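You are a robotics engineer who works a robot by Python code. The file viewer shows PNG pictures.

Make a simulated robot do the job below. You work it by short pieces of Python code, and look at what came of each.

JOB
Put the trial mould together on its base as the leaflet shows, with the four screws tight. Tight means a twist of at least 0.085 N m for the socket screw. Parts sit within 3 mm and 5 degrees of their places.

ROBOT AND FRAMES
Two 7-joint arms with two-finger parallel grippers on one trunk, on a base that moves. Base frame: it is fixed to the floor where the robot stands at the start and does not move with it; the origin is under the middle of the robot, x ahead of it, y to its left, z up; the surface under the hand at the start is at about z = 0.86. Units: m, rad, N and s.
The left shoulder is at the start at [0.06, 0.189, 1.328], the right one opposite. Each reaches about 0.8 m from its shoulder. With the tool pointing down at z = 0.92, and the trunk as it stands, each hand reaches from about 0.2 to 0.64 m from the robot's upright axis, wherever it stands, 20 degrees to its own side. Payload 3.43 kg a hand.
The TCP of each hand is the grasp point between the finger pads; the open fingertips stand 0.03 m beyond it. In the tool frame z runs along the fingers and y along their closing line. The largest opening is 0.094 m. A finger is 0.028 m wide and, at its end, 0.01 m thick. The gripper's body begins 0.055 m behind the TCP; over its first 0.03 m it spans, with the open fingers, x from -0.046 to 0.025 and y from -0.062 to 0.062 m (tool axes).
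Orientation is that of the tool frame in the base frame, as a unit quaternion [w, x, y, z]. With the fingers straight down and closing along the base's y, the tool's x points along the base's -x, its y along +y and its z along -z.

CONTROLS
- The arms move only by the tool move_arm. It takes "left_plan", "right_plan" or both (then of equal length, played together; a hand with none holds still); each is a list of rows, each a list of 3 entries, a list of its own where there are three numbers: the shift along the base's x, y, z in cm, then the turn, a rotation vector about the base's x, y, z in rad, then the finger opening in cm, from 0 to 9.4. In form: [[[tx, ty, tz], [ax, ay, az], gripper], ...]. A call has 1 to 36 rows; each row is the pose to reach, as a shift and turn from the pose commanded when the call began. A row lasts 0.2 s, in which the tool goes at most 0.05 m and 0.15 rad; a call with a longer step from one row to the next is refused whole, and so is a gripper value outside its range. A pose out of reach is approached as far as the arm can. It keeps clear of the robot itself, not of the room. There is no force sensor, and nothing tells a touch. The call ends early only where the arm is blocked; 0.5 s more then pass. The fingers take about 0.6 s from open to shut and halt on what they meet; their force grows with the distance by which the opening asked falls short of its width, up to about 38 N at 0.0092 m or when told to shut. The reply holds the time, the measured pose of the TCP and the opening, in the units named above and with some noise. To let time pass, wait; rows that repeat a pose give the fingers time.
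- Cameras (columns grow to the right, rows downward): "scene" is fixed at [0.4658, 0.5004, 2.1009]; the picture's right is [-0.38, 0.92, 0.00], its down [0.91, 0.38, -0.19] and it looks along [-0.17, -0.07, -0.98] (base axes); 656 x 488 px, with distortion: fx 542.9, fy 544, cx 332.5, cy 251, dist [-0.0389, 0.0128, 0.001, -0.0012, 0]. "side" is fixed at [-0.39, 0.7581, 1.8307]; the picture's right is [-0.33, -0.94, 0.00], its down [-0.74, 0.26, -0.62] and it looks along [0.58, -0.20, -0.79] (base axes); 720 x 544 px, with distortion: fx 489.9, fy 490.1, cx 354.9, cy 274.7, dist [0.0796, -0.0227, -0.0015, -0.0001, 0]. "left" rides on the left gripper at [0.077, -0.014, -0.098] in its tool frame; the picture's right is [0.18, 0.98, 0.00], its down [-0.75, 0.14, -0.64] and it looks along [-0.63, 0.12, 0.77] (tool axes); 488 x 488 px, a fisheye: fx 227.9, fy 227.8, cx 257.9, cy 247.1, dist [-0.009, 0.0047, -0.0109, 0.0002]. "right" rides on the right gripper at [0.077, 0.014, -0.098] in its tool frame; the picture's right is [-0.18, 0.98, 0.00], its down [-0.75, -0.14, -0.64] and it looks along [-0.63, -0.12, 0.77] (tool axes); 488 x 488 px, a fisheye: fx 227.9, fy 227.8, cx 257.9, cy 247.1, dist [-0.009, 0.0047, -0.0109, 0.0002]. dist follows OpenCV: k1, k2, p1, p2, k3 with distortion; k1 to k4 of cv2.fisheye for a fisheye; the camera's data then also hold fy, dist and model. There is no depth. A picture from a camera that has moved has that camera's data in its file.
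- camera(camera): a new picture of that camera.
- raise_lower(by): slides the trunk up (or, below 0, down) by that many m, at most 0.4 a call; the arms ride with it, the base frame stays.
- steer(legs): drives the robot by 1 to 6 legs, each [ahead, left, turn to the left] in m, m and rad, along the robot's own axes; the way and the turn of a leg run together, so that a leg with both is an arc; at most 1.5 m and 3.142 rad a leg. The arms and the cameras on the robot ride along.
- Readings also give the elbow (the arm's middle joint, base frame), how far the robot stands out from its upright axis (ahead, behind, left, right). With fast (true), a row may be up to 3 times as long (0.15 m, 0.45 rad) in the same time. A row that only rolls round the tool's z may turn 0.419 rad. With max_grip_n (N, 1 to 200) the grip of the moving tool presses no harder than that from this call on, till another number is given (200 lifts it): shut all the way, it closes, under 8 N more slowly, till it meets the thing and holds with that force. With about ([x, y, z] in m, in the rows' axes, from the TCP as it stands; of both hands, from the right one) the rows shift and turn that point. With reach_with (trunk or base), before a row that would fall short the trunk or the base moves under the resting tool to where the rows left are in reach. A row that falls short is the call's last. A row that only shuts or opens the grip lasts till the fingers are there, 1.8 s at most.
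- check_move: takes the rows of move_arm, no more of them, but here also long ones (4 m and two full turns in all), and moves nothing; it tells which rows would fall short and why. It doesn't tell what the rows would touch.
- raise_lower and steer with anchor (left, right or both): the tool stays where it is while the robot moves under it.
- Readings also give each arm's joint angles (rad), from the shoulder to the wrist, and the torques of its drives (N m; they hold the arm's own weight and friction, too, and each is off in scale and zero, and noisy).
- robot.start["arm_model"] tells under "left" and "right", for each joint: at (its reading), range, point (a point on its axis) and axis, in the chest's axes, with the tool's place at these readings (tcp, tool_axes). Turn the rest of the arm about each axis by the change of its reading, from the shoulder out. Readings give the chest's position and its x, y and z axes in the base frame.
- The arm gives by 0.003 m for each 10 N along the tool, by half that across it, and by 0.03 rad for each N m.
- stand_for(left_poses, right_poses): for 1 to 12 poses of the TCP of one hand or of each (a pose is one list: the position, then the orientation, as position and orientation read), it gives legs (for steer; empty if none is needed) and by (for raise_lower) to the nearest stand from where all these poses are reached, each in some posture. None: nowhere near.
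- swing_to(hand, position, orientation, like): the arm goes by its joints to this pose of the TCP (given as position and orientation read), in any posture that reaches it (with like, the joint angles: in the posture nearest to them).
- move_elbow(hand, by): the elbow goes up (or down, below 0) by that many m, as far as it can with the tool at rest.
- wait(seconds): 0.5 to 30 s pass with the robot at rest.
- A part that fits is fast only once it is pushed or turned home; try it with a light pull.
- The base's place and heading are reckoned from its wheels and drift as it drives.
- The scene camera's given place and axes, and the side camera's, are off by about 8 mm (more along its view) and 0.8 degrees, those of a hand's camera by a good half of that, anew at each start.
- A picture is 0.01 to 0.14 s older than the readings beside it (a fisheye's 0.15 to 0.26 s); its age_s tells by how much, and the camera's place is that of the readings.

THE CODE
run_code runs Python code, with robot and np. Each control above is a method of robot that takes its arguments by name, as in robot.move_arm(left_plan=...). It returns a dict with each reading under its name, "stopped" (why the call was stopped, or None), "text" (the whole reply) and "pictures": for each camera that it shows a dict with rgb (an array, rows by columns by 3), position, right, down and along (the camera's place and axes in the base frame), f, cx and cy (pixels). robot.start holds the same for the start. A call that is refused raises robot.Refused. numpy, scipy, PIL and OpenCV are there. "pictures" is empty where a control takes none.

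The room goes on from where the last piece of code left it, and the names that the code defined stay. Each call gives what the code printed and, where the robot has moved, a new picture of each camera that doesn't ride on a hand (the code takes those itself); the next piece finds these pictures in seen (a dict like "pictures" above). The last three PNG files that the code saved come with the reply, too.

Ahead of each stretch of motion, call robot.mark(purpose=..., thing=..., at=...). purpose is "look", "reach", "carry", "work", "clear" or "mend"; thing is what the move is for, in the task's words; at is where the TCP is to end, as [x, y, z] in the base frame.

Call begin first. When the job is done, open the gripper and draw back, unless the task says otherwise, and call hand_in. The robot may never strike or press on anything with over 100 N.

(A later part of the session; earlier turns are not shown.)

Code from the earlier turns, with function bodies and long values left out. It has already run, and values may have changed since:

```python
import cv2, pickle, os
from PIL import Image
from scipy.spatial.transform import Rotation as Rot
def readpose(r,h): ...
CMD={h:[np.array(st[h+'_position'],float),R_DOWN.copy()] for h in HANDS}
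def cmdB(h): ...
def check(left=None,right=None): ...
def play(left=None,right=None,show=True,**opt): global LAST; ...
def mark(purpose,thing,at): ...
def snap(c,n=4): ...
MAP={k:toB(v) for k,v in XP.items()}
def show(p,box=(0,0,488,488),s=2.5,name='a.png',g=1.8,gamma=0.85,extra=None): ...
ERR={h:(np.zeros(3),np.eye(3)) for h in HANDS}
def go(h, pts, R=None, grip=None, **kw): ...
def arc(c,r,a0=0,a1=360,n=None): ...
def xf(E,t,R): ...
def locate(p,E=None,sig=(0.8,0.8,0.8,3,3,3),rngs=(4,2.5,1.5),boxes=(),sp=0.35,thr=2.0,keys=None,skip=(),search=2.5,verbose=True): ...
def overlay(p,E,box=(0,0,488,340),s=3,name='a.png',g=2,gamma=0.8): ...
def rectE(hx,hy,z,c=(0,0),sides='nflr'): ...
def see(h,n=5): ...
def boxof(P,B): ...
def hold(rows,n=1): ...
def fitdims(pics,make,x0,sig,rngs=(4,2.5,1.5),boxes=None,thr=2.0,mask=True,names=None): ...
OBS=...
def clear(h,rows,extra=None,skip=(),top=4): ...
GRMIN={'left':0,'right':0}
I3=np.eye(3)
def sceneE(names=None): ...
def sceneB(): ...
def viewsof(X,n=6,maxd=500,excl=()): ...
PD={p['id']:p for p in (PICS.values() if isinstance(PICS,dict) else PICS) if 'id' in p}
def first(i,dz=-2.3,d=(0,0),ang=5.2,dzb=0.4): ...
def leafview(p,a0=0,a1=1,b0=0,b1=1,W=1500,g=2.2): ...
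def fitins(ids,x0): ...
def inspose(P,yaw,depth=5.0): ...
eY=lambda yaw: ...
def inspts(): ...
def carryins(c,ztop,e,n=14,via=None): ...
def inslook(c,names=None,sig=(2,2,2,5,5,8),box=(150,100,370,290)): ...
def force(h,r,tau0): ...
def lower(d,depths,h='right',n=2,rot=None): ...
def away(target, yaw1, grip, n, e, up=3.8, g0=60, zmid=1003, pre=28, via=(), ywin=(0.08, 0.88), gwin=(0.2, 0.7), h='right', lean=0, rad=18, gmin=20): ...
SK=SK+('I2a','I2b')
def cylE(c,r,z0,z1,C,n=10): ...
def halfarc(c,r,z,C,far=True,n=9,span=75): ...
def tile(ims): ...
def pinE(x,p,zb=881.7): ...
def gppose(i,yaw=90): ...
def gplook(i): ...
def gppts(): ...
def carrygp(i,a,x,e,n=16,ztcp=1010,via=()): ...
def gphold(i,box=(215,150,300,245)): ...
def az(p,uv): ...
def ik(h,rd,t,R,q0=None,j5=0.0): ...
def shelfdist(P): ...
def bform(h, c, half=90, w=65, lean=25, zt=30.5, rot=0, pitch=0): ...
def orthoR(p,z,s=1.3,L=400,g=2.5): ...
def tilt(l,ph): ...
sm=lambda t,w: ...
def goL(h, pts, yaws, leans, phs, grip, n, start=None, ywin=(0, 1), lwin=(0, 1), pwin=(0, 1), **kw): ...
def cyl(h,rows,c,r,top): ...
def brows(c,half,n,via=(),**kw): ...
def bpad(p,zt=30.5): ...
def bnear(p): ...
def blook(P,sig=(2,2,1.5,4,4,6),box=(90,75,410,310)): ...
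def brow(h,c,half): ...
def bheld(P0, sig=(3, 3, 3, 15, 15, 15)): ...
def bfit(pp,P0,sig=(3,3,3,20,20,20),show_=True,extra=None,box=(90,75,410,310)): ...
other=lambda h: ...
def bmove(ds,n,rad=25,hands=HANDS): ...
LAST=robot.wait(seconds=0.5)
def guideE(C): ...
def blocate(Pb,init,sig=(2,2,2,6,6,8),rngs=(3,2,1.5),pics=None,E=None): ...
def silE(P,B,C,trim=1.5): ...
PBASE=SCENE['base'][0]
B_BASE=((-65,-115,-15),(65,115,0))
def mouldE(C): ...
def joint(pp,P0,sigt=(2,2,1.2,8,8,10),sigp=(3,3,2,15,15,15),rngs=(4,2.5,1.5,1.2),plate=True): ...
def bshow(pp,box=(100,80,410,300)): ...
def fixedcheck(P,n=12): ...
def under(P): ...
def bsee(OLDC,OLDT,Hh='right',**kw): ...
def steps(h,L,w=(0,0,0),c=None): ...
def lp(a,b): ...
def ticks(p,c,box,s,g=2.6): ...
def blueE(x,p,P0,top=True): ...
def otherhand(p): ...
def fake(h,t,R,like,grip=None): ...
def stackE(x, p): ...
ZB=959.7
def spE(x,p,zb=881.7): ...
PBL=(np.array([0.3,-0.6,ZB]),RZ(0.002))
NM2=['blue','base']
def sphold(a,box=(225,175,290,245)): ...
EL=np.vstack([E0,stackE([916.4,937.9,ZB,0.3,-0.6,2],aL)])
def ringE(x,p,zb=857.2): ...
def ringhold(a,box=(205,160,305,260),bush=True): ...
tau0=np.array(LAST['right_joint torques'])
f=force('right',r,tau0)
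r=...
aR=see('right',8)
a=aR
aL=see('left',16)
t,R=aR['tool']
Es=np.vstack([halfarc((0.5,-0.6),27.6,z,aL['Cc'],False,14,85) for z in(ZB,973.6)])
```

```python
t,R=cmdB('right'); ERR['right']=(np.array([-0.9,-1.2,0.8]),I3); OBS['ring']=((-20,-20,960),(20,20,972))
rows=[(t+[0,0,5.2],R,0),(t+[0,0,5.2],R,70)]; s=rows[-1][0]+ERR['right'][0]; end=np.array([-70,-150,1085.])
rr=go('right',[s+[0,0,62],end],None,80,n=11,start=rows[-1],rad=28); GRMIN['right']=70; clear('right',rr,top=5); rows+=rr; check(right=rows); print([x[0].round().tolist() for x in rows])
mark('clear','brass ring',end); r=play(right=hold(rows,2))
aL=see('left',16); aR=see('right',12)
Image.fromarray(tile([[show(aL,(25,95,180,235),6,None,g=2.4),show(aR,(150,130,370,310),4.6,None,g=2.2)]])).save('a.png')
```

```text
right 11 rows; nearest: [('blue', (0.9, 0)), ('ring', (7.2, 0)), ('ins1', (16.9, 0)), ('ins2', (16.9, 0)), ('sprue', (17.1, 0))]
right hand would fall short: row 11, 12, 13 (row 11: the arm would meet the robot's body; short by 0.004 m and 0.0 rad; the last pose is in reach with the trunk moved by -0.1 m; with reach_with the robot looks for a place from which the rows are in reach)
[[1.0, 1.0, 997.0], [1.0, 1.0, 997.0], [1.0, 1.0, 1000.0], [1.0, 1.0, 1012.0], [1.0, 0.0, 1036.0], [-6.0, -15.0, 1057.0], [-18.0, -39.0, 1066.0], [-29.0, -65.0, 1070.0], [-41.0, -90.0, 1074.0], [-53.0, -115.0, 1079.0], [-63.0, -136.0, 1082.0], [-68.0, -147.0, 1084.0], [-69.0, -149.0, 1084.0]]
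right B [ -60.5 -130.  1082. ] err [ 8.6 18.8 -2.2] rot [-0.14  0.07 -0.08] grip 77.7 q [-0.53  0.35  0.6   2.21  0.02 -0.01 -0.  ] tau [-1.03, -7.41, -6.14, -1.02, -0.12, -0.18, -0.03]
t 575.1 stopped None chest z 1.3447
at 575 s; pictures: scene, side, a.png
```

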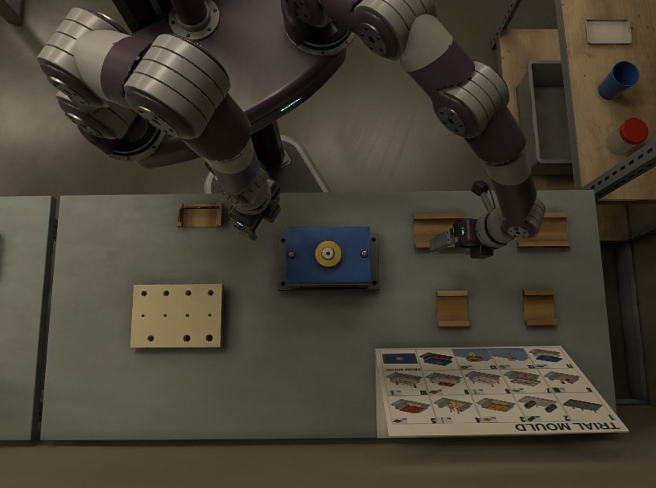

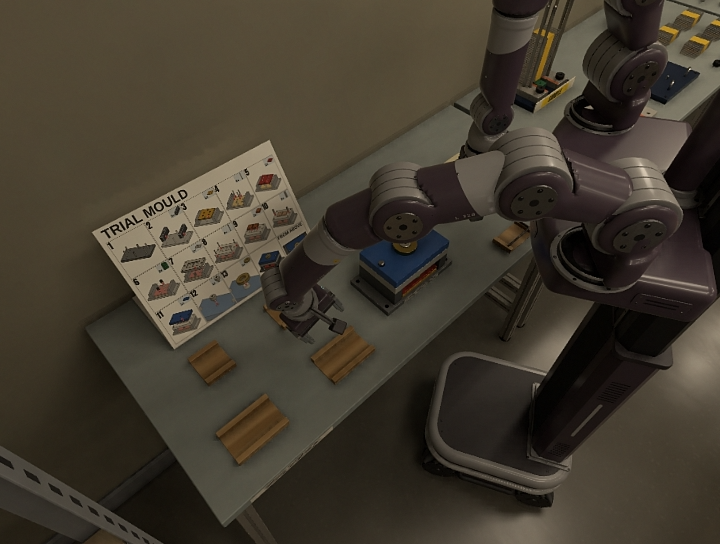

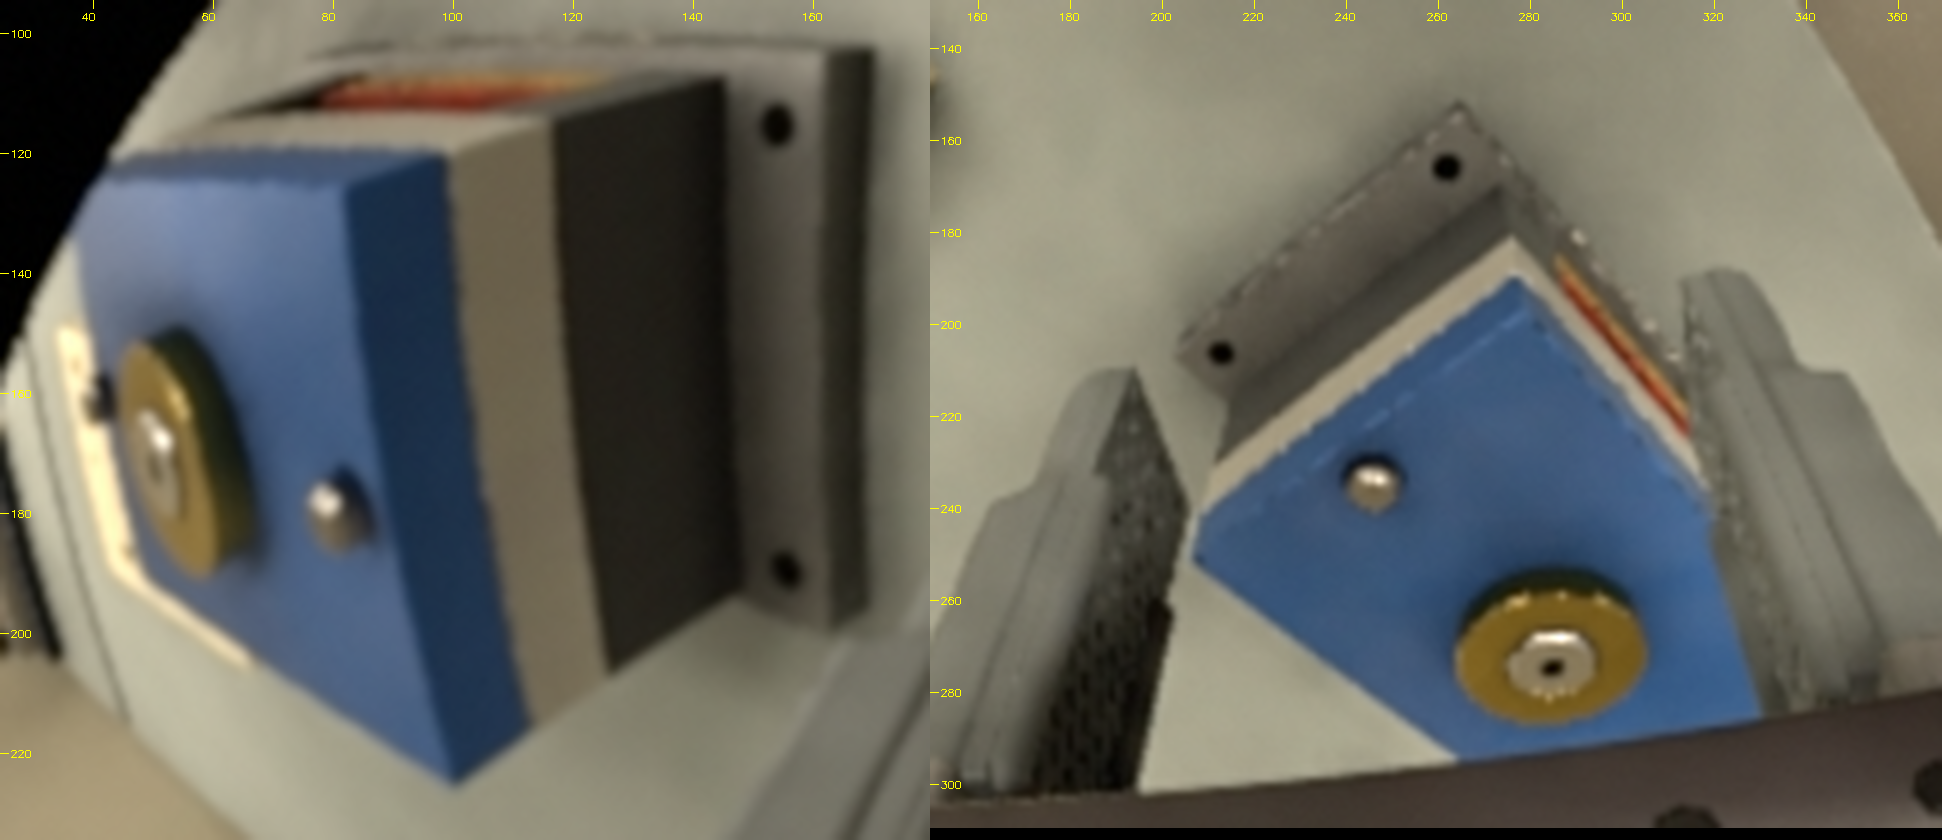

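```python
CMD['right']=list(readpose(LAST,'right')); aR=see('right',12); aL=see('left',16)
mb=[boxof(PBASE,B_BASE),(np.zeros(3),I3,(-58,-88,873),(58,88,957))]
locate(aL,EL,sig=(3,3,1.5,8,8,8),boxes=mb,skip=SK)
ER=np.vstack([xf(silE(PBASE,B_BASE,aR['Cc']),*PBASE),xf(rectE(60,90,-0.4,sides='f'),*PBL),rectE(58,90,916.4,sides='r'),xf(rectE(58,90,-21.8,sides='r'),*PBL),xf(rectE(60,88,-21.8,sides='n'),*PBL),rectE(60,88,916.4,sides='n')]+[arc(MAP[k],4.3,n=12) for k in('BH1','BH2','BH3','BH4')])
locate(aR,ER,sig=(3,3,2,6,6,8),boxes=mb,skip=SK,search=4)
def topE(x,p):
    Pq=(np.array([x[0],x[1],x[2]]),Rot.from_rotvec([x[3]/1000,x[4]/1000,0]).as_matrix()); C=Pq[1].T@(p['Cc']-Pq[0])
    return np.vstack([xf(np.vstack([halfarc((0,0),x[5]-0.3,11.6,C,True,30,85),halfarc((0,0),x[5]-0.2,0.4,C,False,24,70)]),*Pq)]+([arc((x[6],x[7],x[8]),3.6,n=10)] if p['cam']=='right' else []))
xt=fitdims([aL,aR],topE,[0.5,-0.6,ZB+0.5,0,0,28,0.5,-0.6,974.3],(2,2,3,40,40,0.4,0.4,0.4,3),rngs=(2.5,1.5,1.2))
Image.fromarray(tile([[overlay(aL,topE(xt,aL),(35,140,90,200),14,None,g=2.4),overlay(aR,np.vstack([topE(xt,aR),ER]),(195,145,335,300),6,None,g=2.2)]])).save('a.png')
s0=robot.start['pictures']; now={c:snap(c,6) for c in('scene','side')}
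g=lambda a:(np.clip(np.asarray(a,float)*1.7/255,0,1)**0.85*255).astype(np.uint8)
Image.fromarray(tile([[cv2.resize(g(s0['scene']['rgb']),None,fx=1.45,fy=1.45),cv2.resize(g(now['scene']['img']),None,fx=1.45,fy=1.45)],[cv2.resize(g(s0['side']['rgb']),None,fx=1.32,fy=1.32),cv2.resize(g(now['side']['img']),None,fx=1.32,fy=1.32)]])).save('b.png')
L=viewsof(lp(0.5,0.5),3,900); print(L)
ims=[leafview(PD[i],0.38,0.82,0.36,0.70,W=900,g=1.3) for d,i in L[:2]]+[leafview(now['side'],0.38,0.82,0.36,0.70,W=900,g=1.6)]
Image.fromarray(tile([ims[:2],ims[2:]] if len(ims)>2 else [ims])).save('c.png')
```

```text
left 253 moved [ 0.65  0.91 -0.41  0.8   0.13  1.15] +- [0.37 0.2  0.31 1.26 1.74 1.25] {'BH2': [0.3, 0.0], 'BH3': [0.1, -0.1]} edges 555 0.18
   tool [-22.07 277.36 967.6 ] [-22.09  -2.88   0.88] err [-2.77  3.36 -1.4 ] [-0.5 -1.4 -0.4]
right 252 moved [-1.55 -2.23 -1.11 10.11 -2.91 -3.72] +- [0.52 0.54 0.45 2.49 2.53 2.07] {'BH1': [-0.0, -0.0], 'BH4': [0.1, -0.2]} edges 321 0.2
   tool [ -62.9  -133.44 1081.69] [ 0.35 -0.31 59.71] err [-2.45 -3.43 -0.31] [10.1 -2.9 -3.7]
dims [  0.75   0.34 960.01  -6.36   2.98  28.16   0.47  -0.57 974.56] +- [ 0.26  0.28  0.17  8.48 10.71  0.18  0.35  0.38  0.65] n [50, 52] med 0.14
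[(523, 2)]
at 575 s; pictures: a.png, b.png, c.png
```

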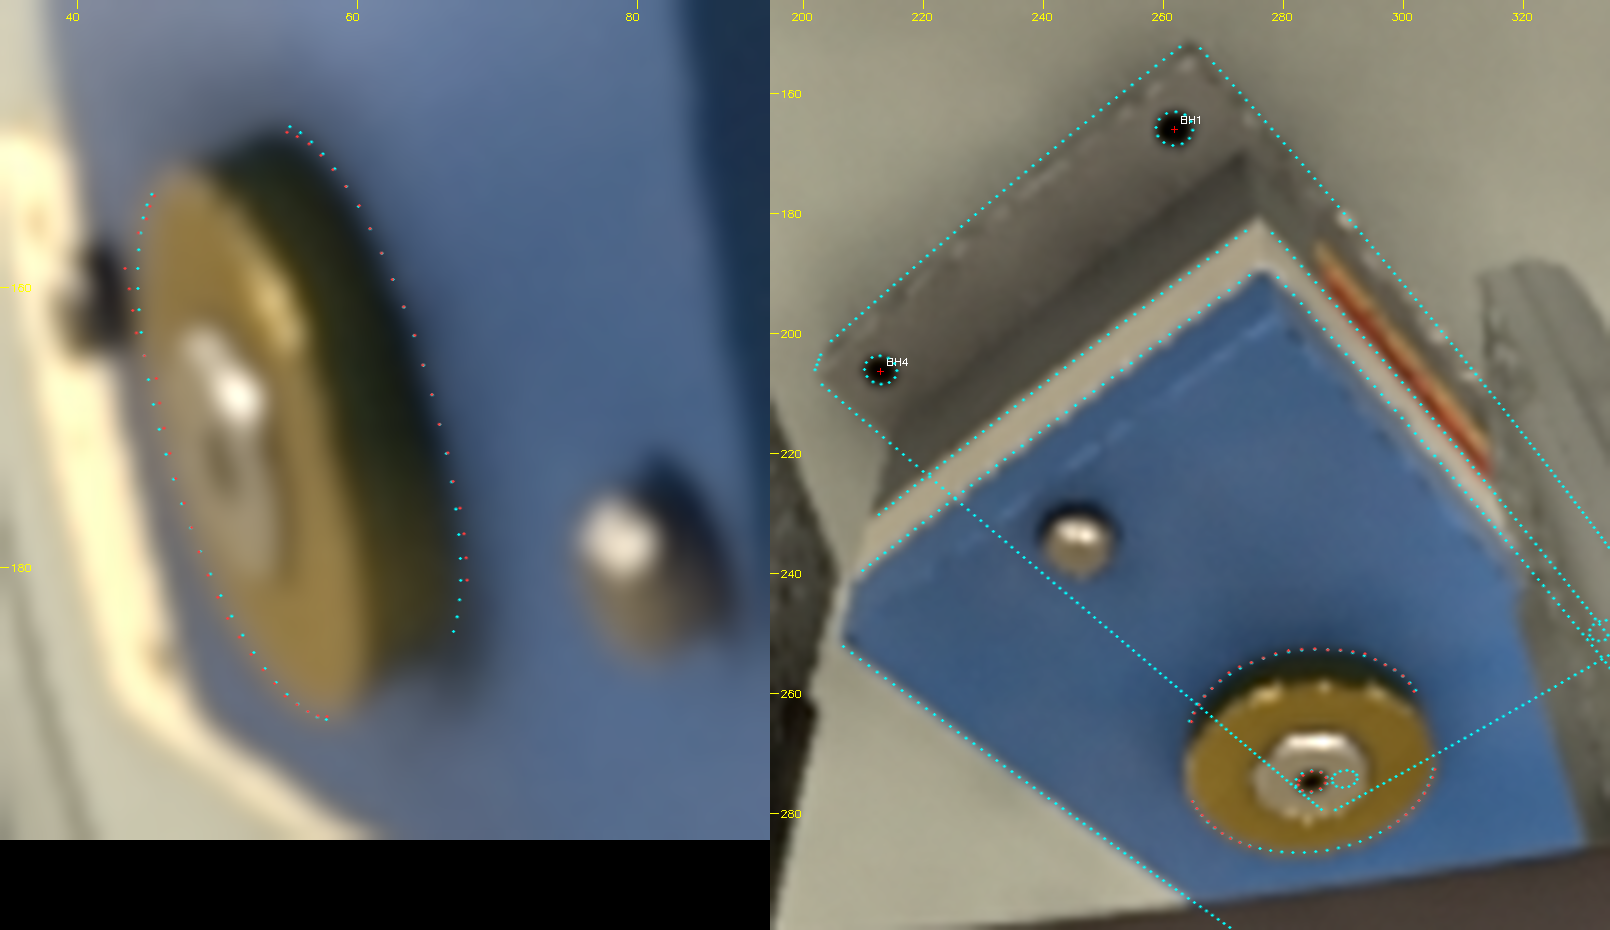

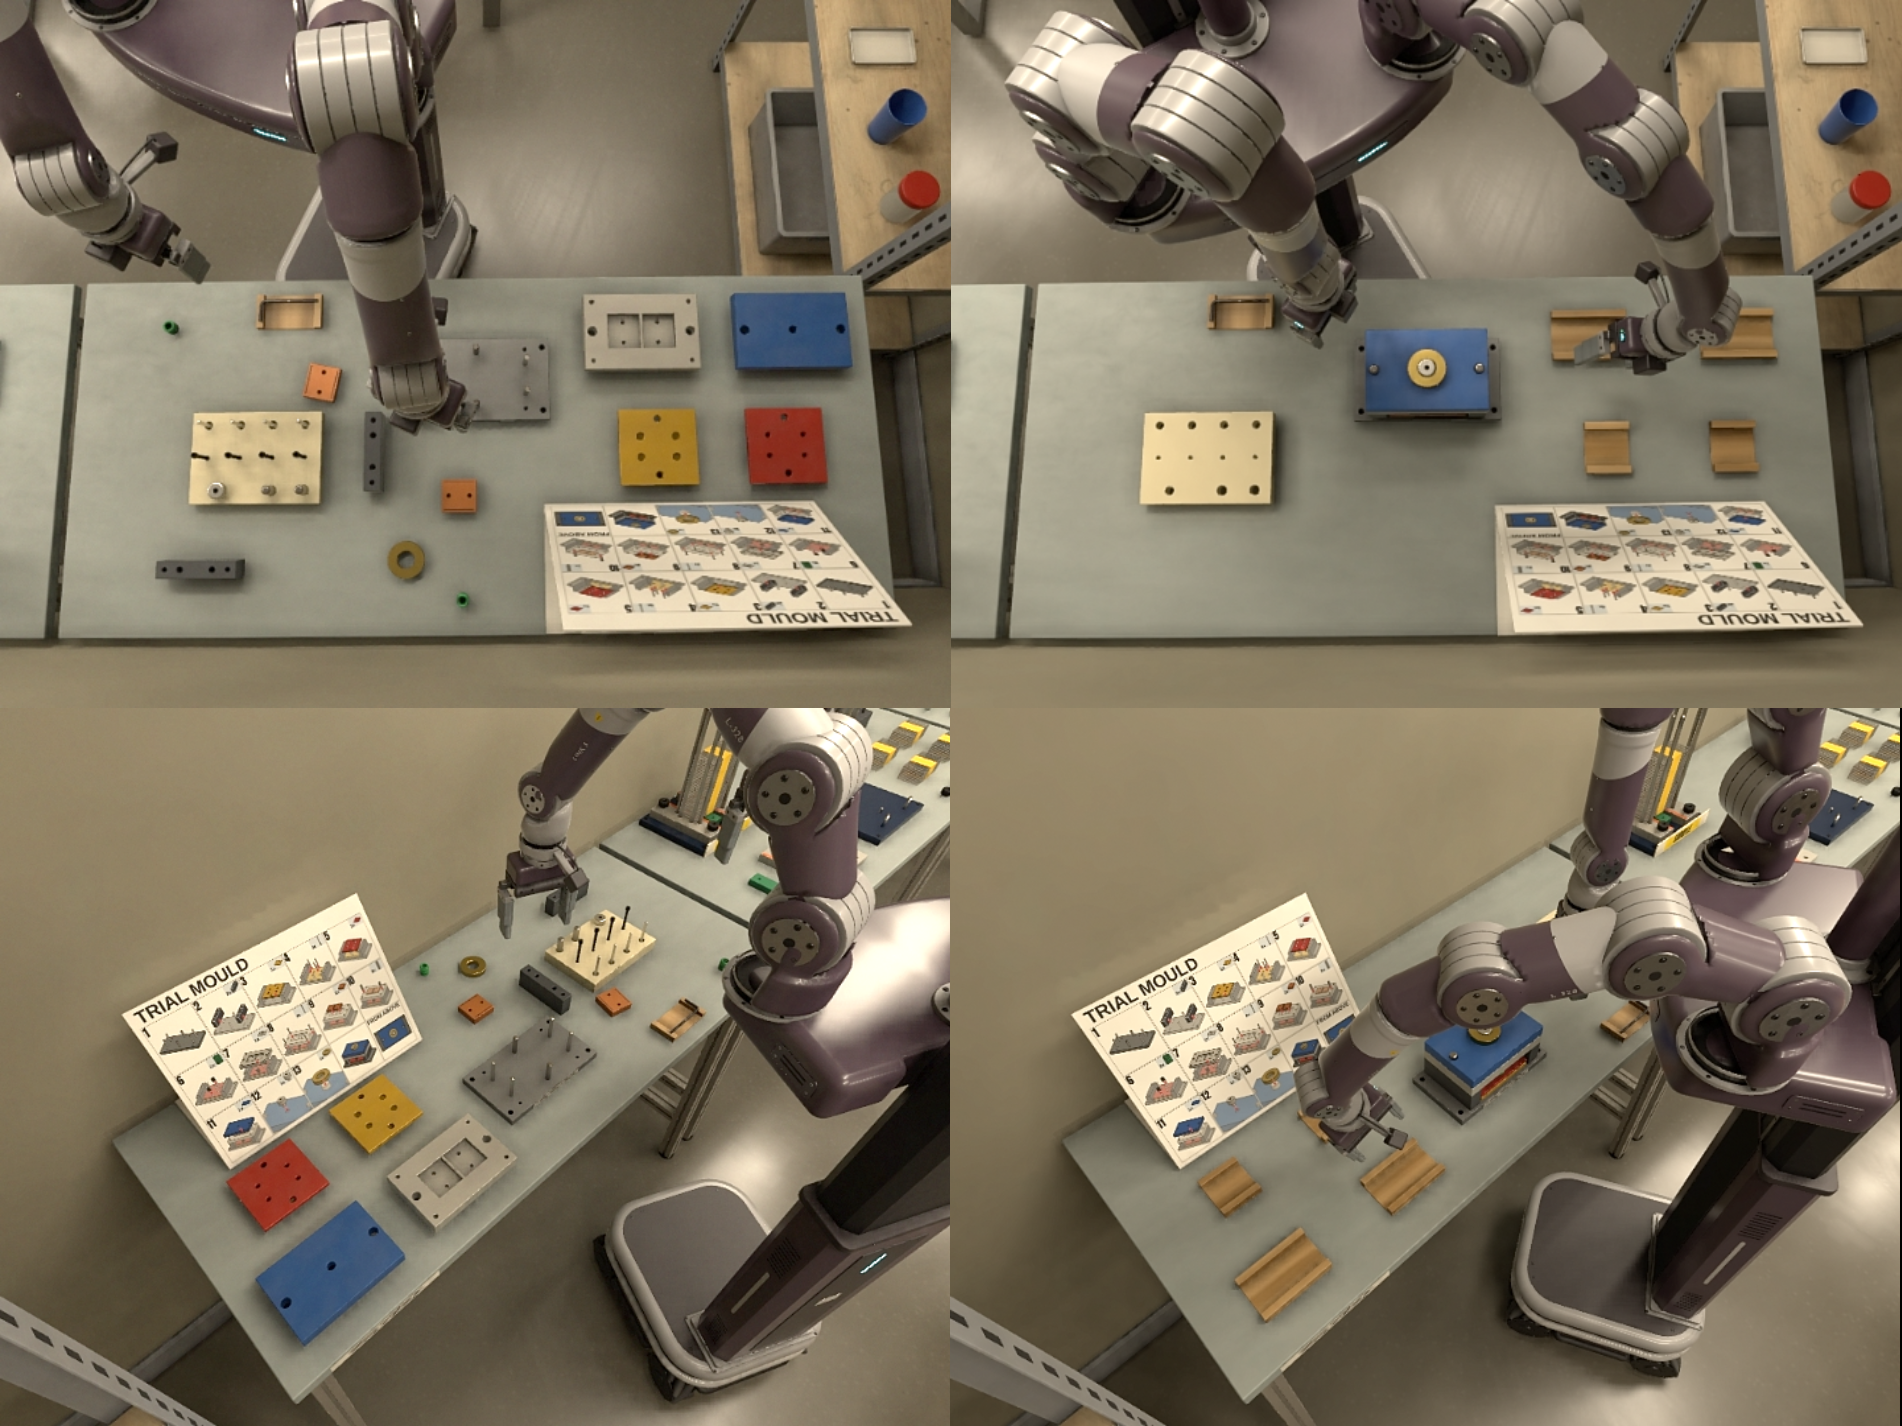

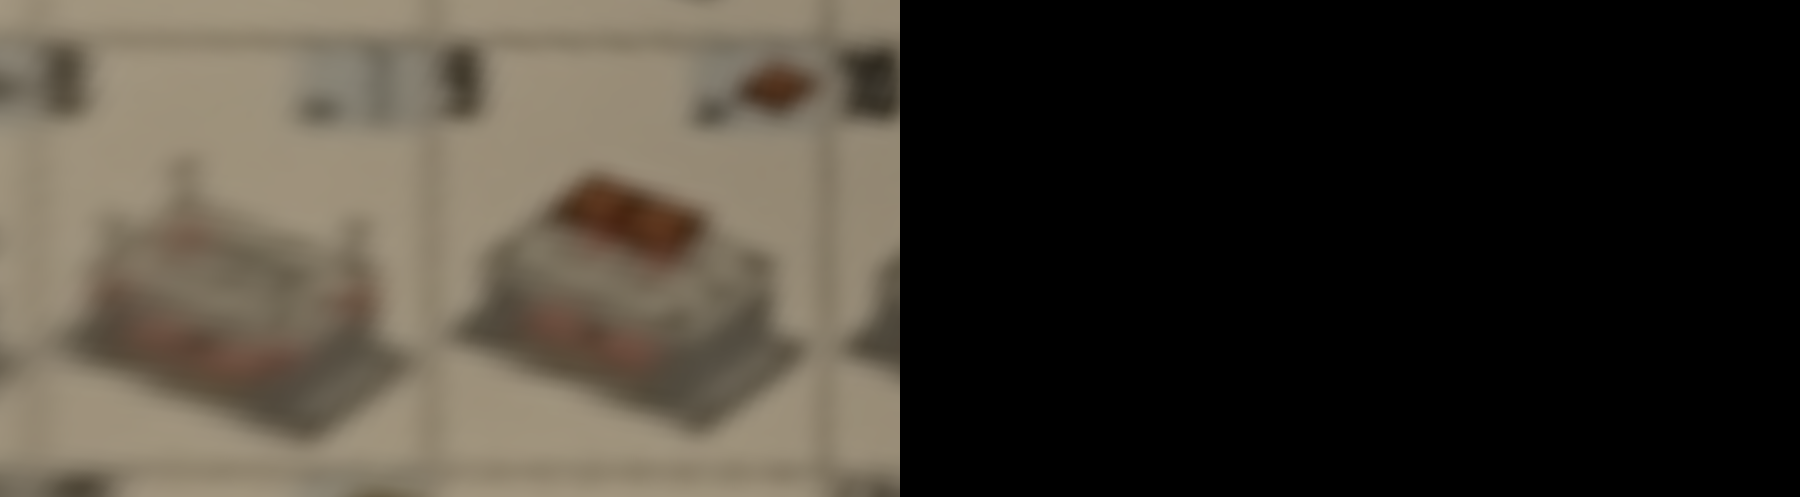

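Request:
hand_in()

```text
Handed in.
```

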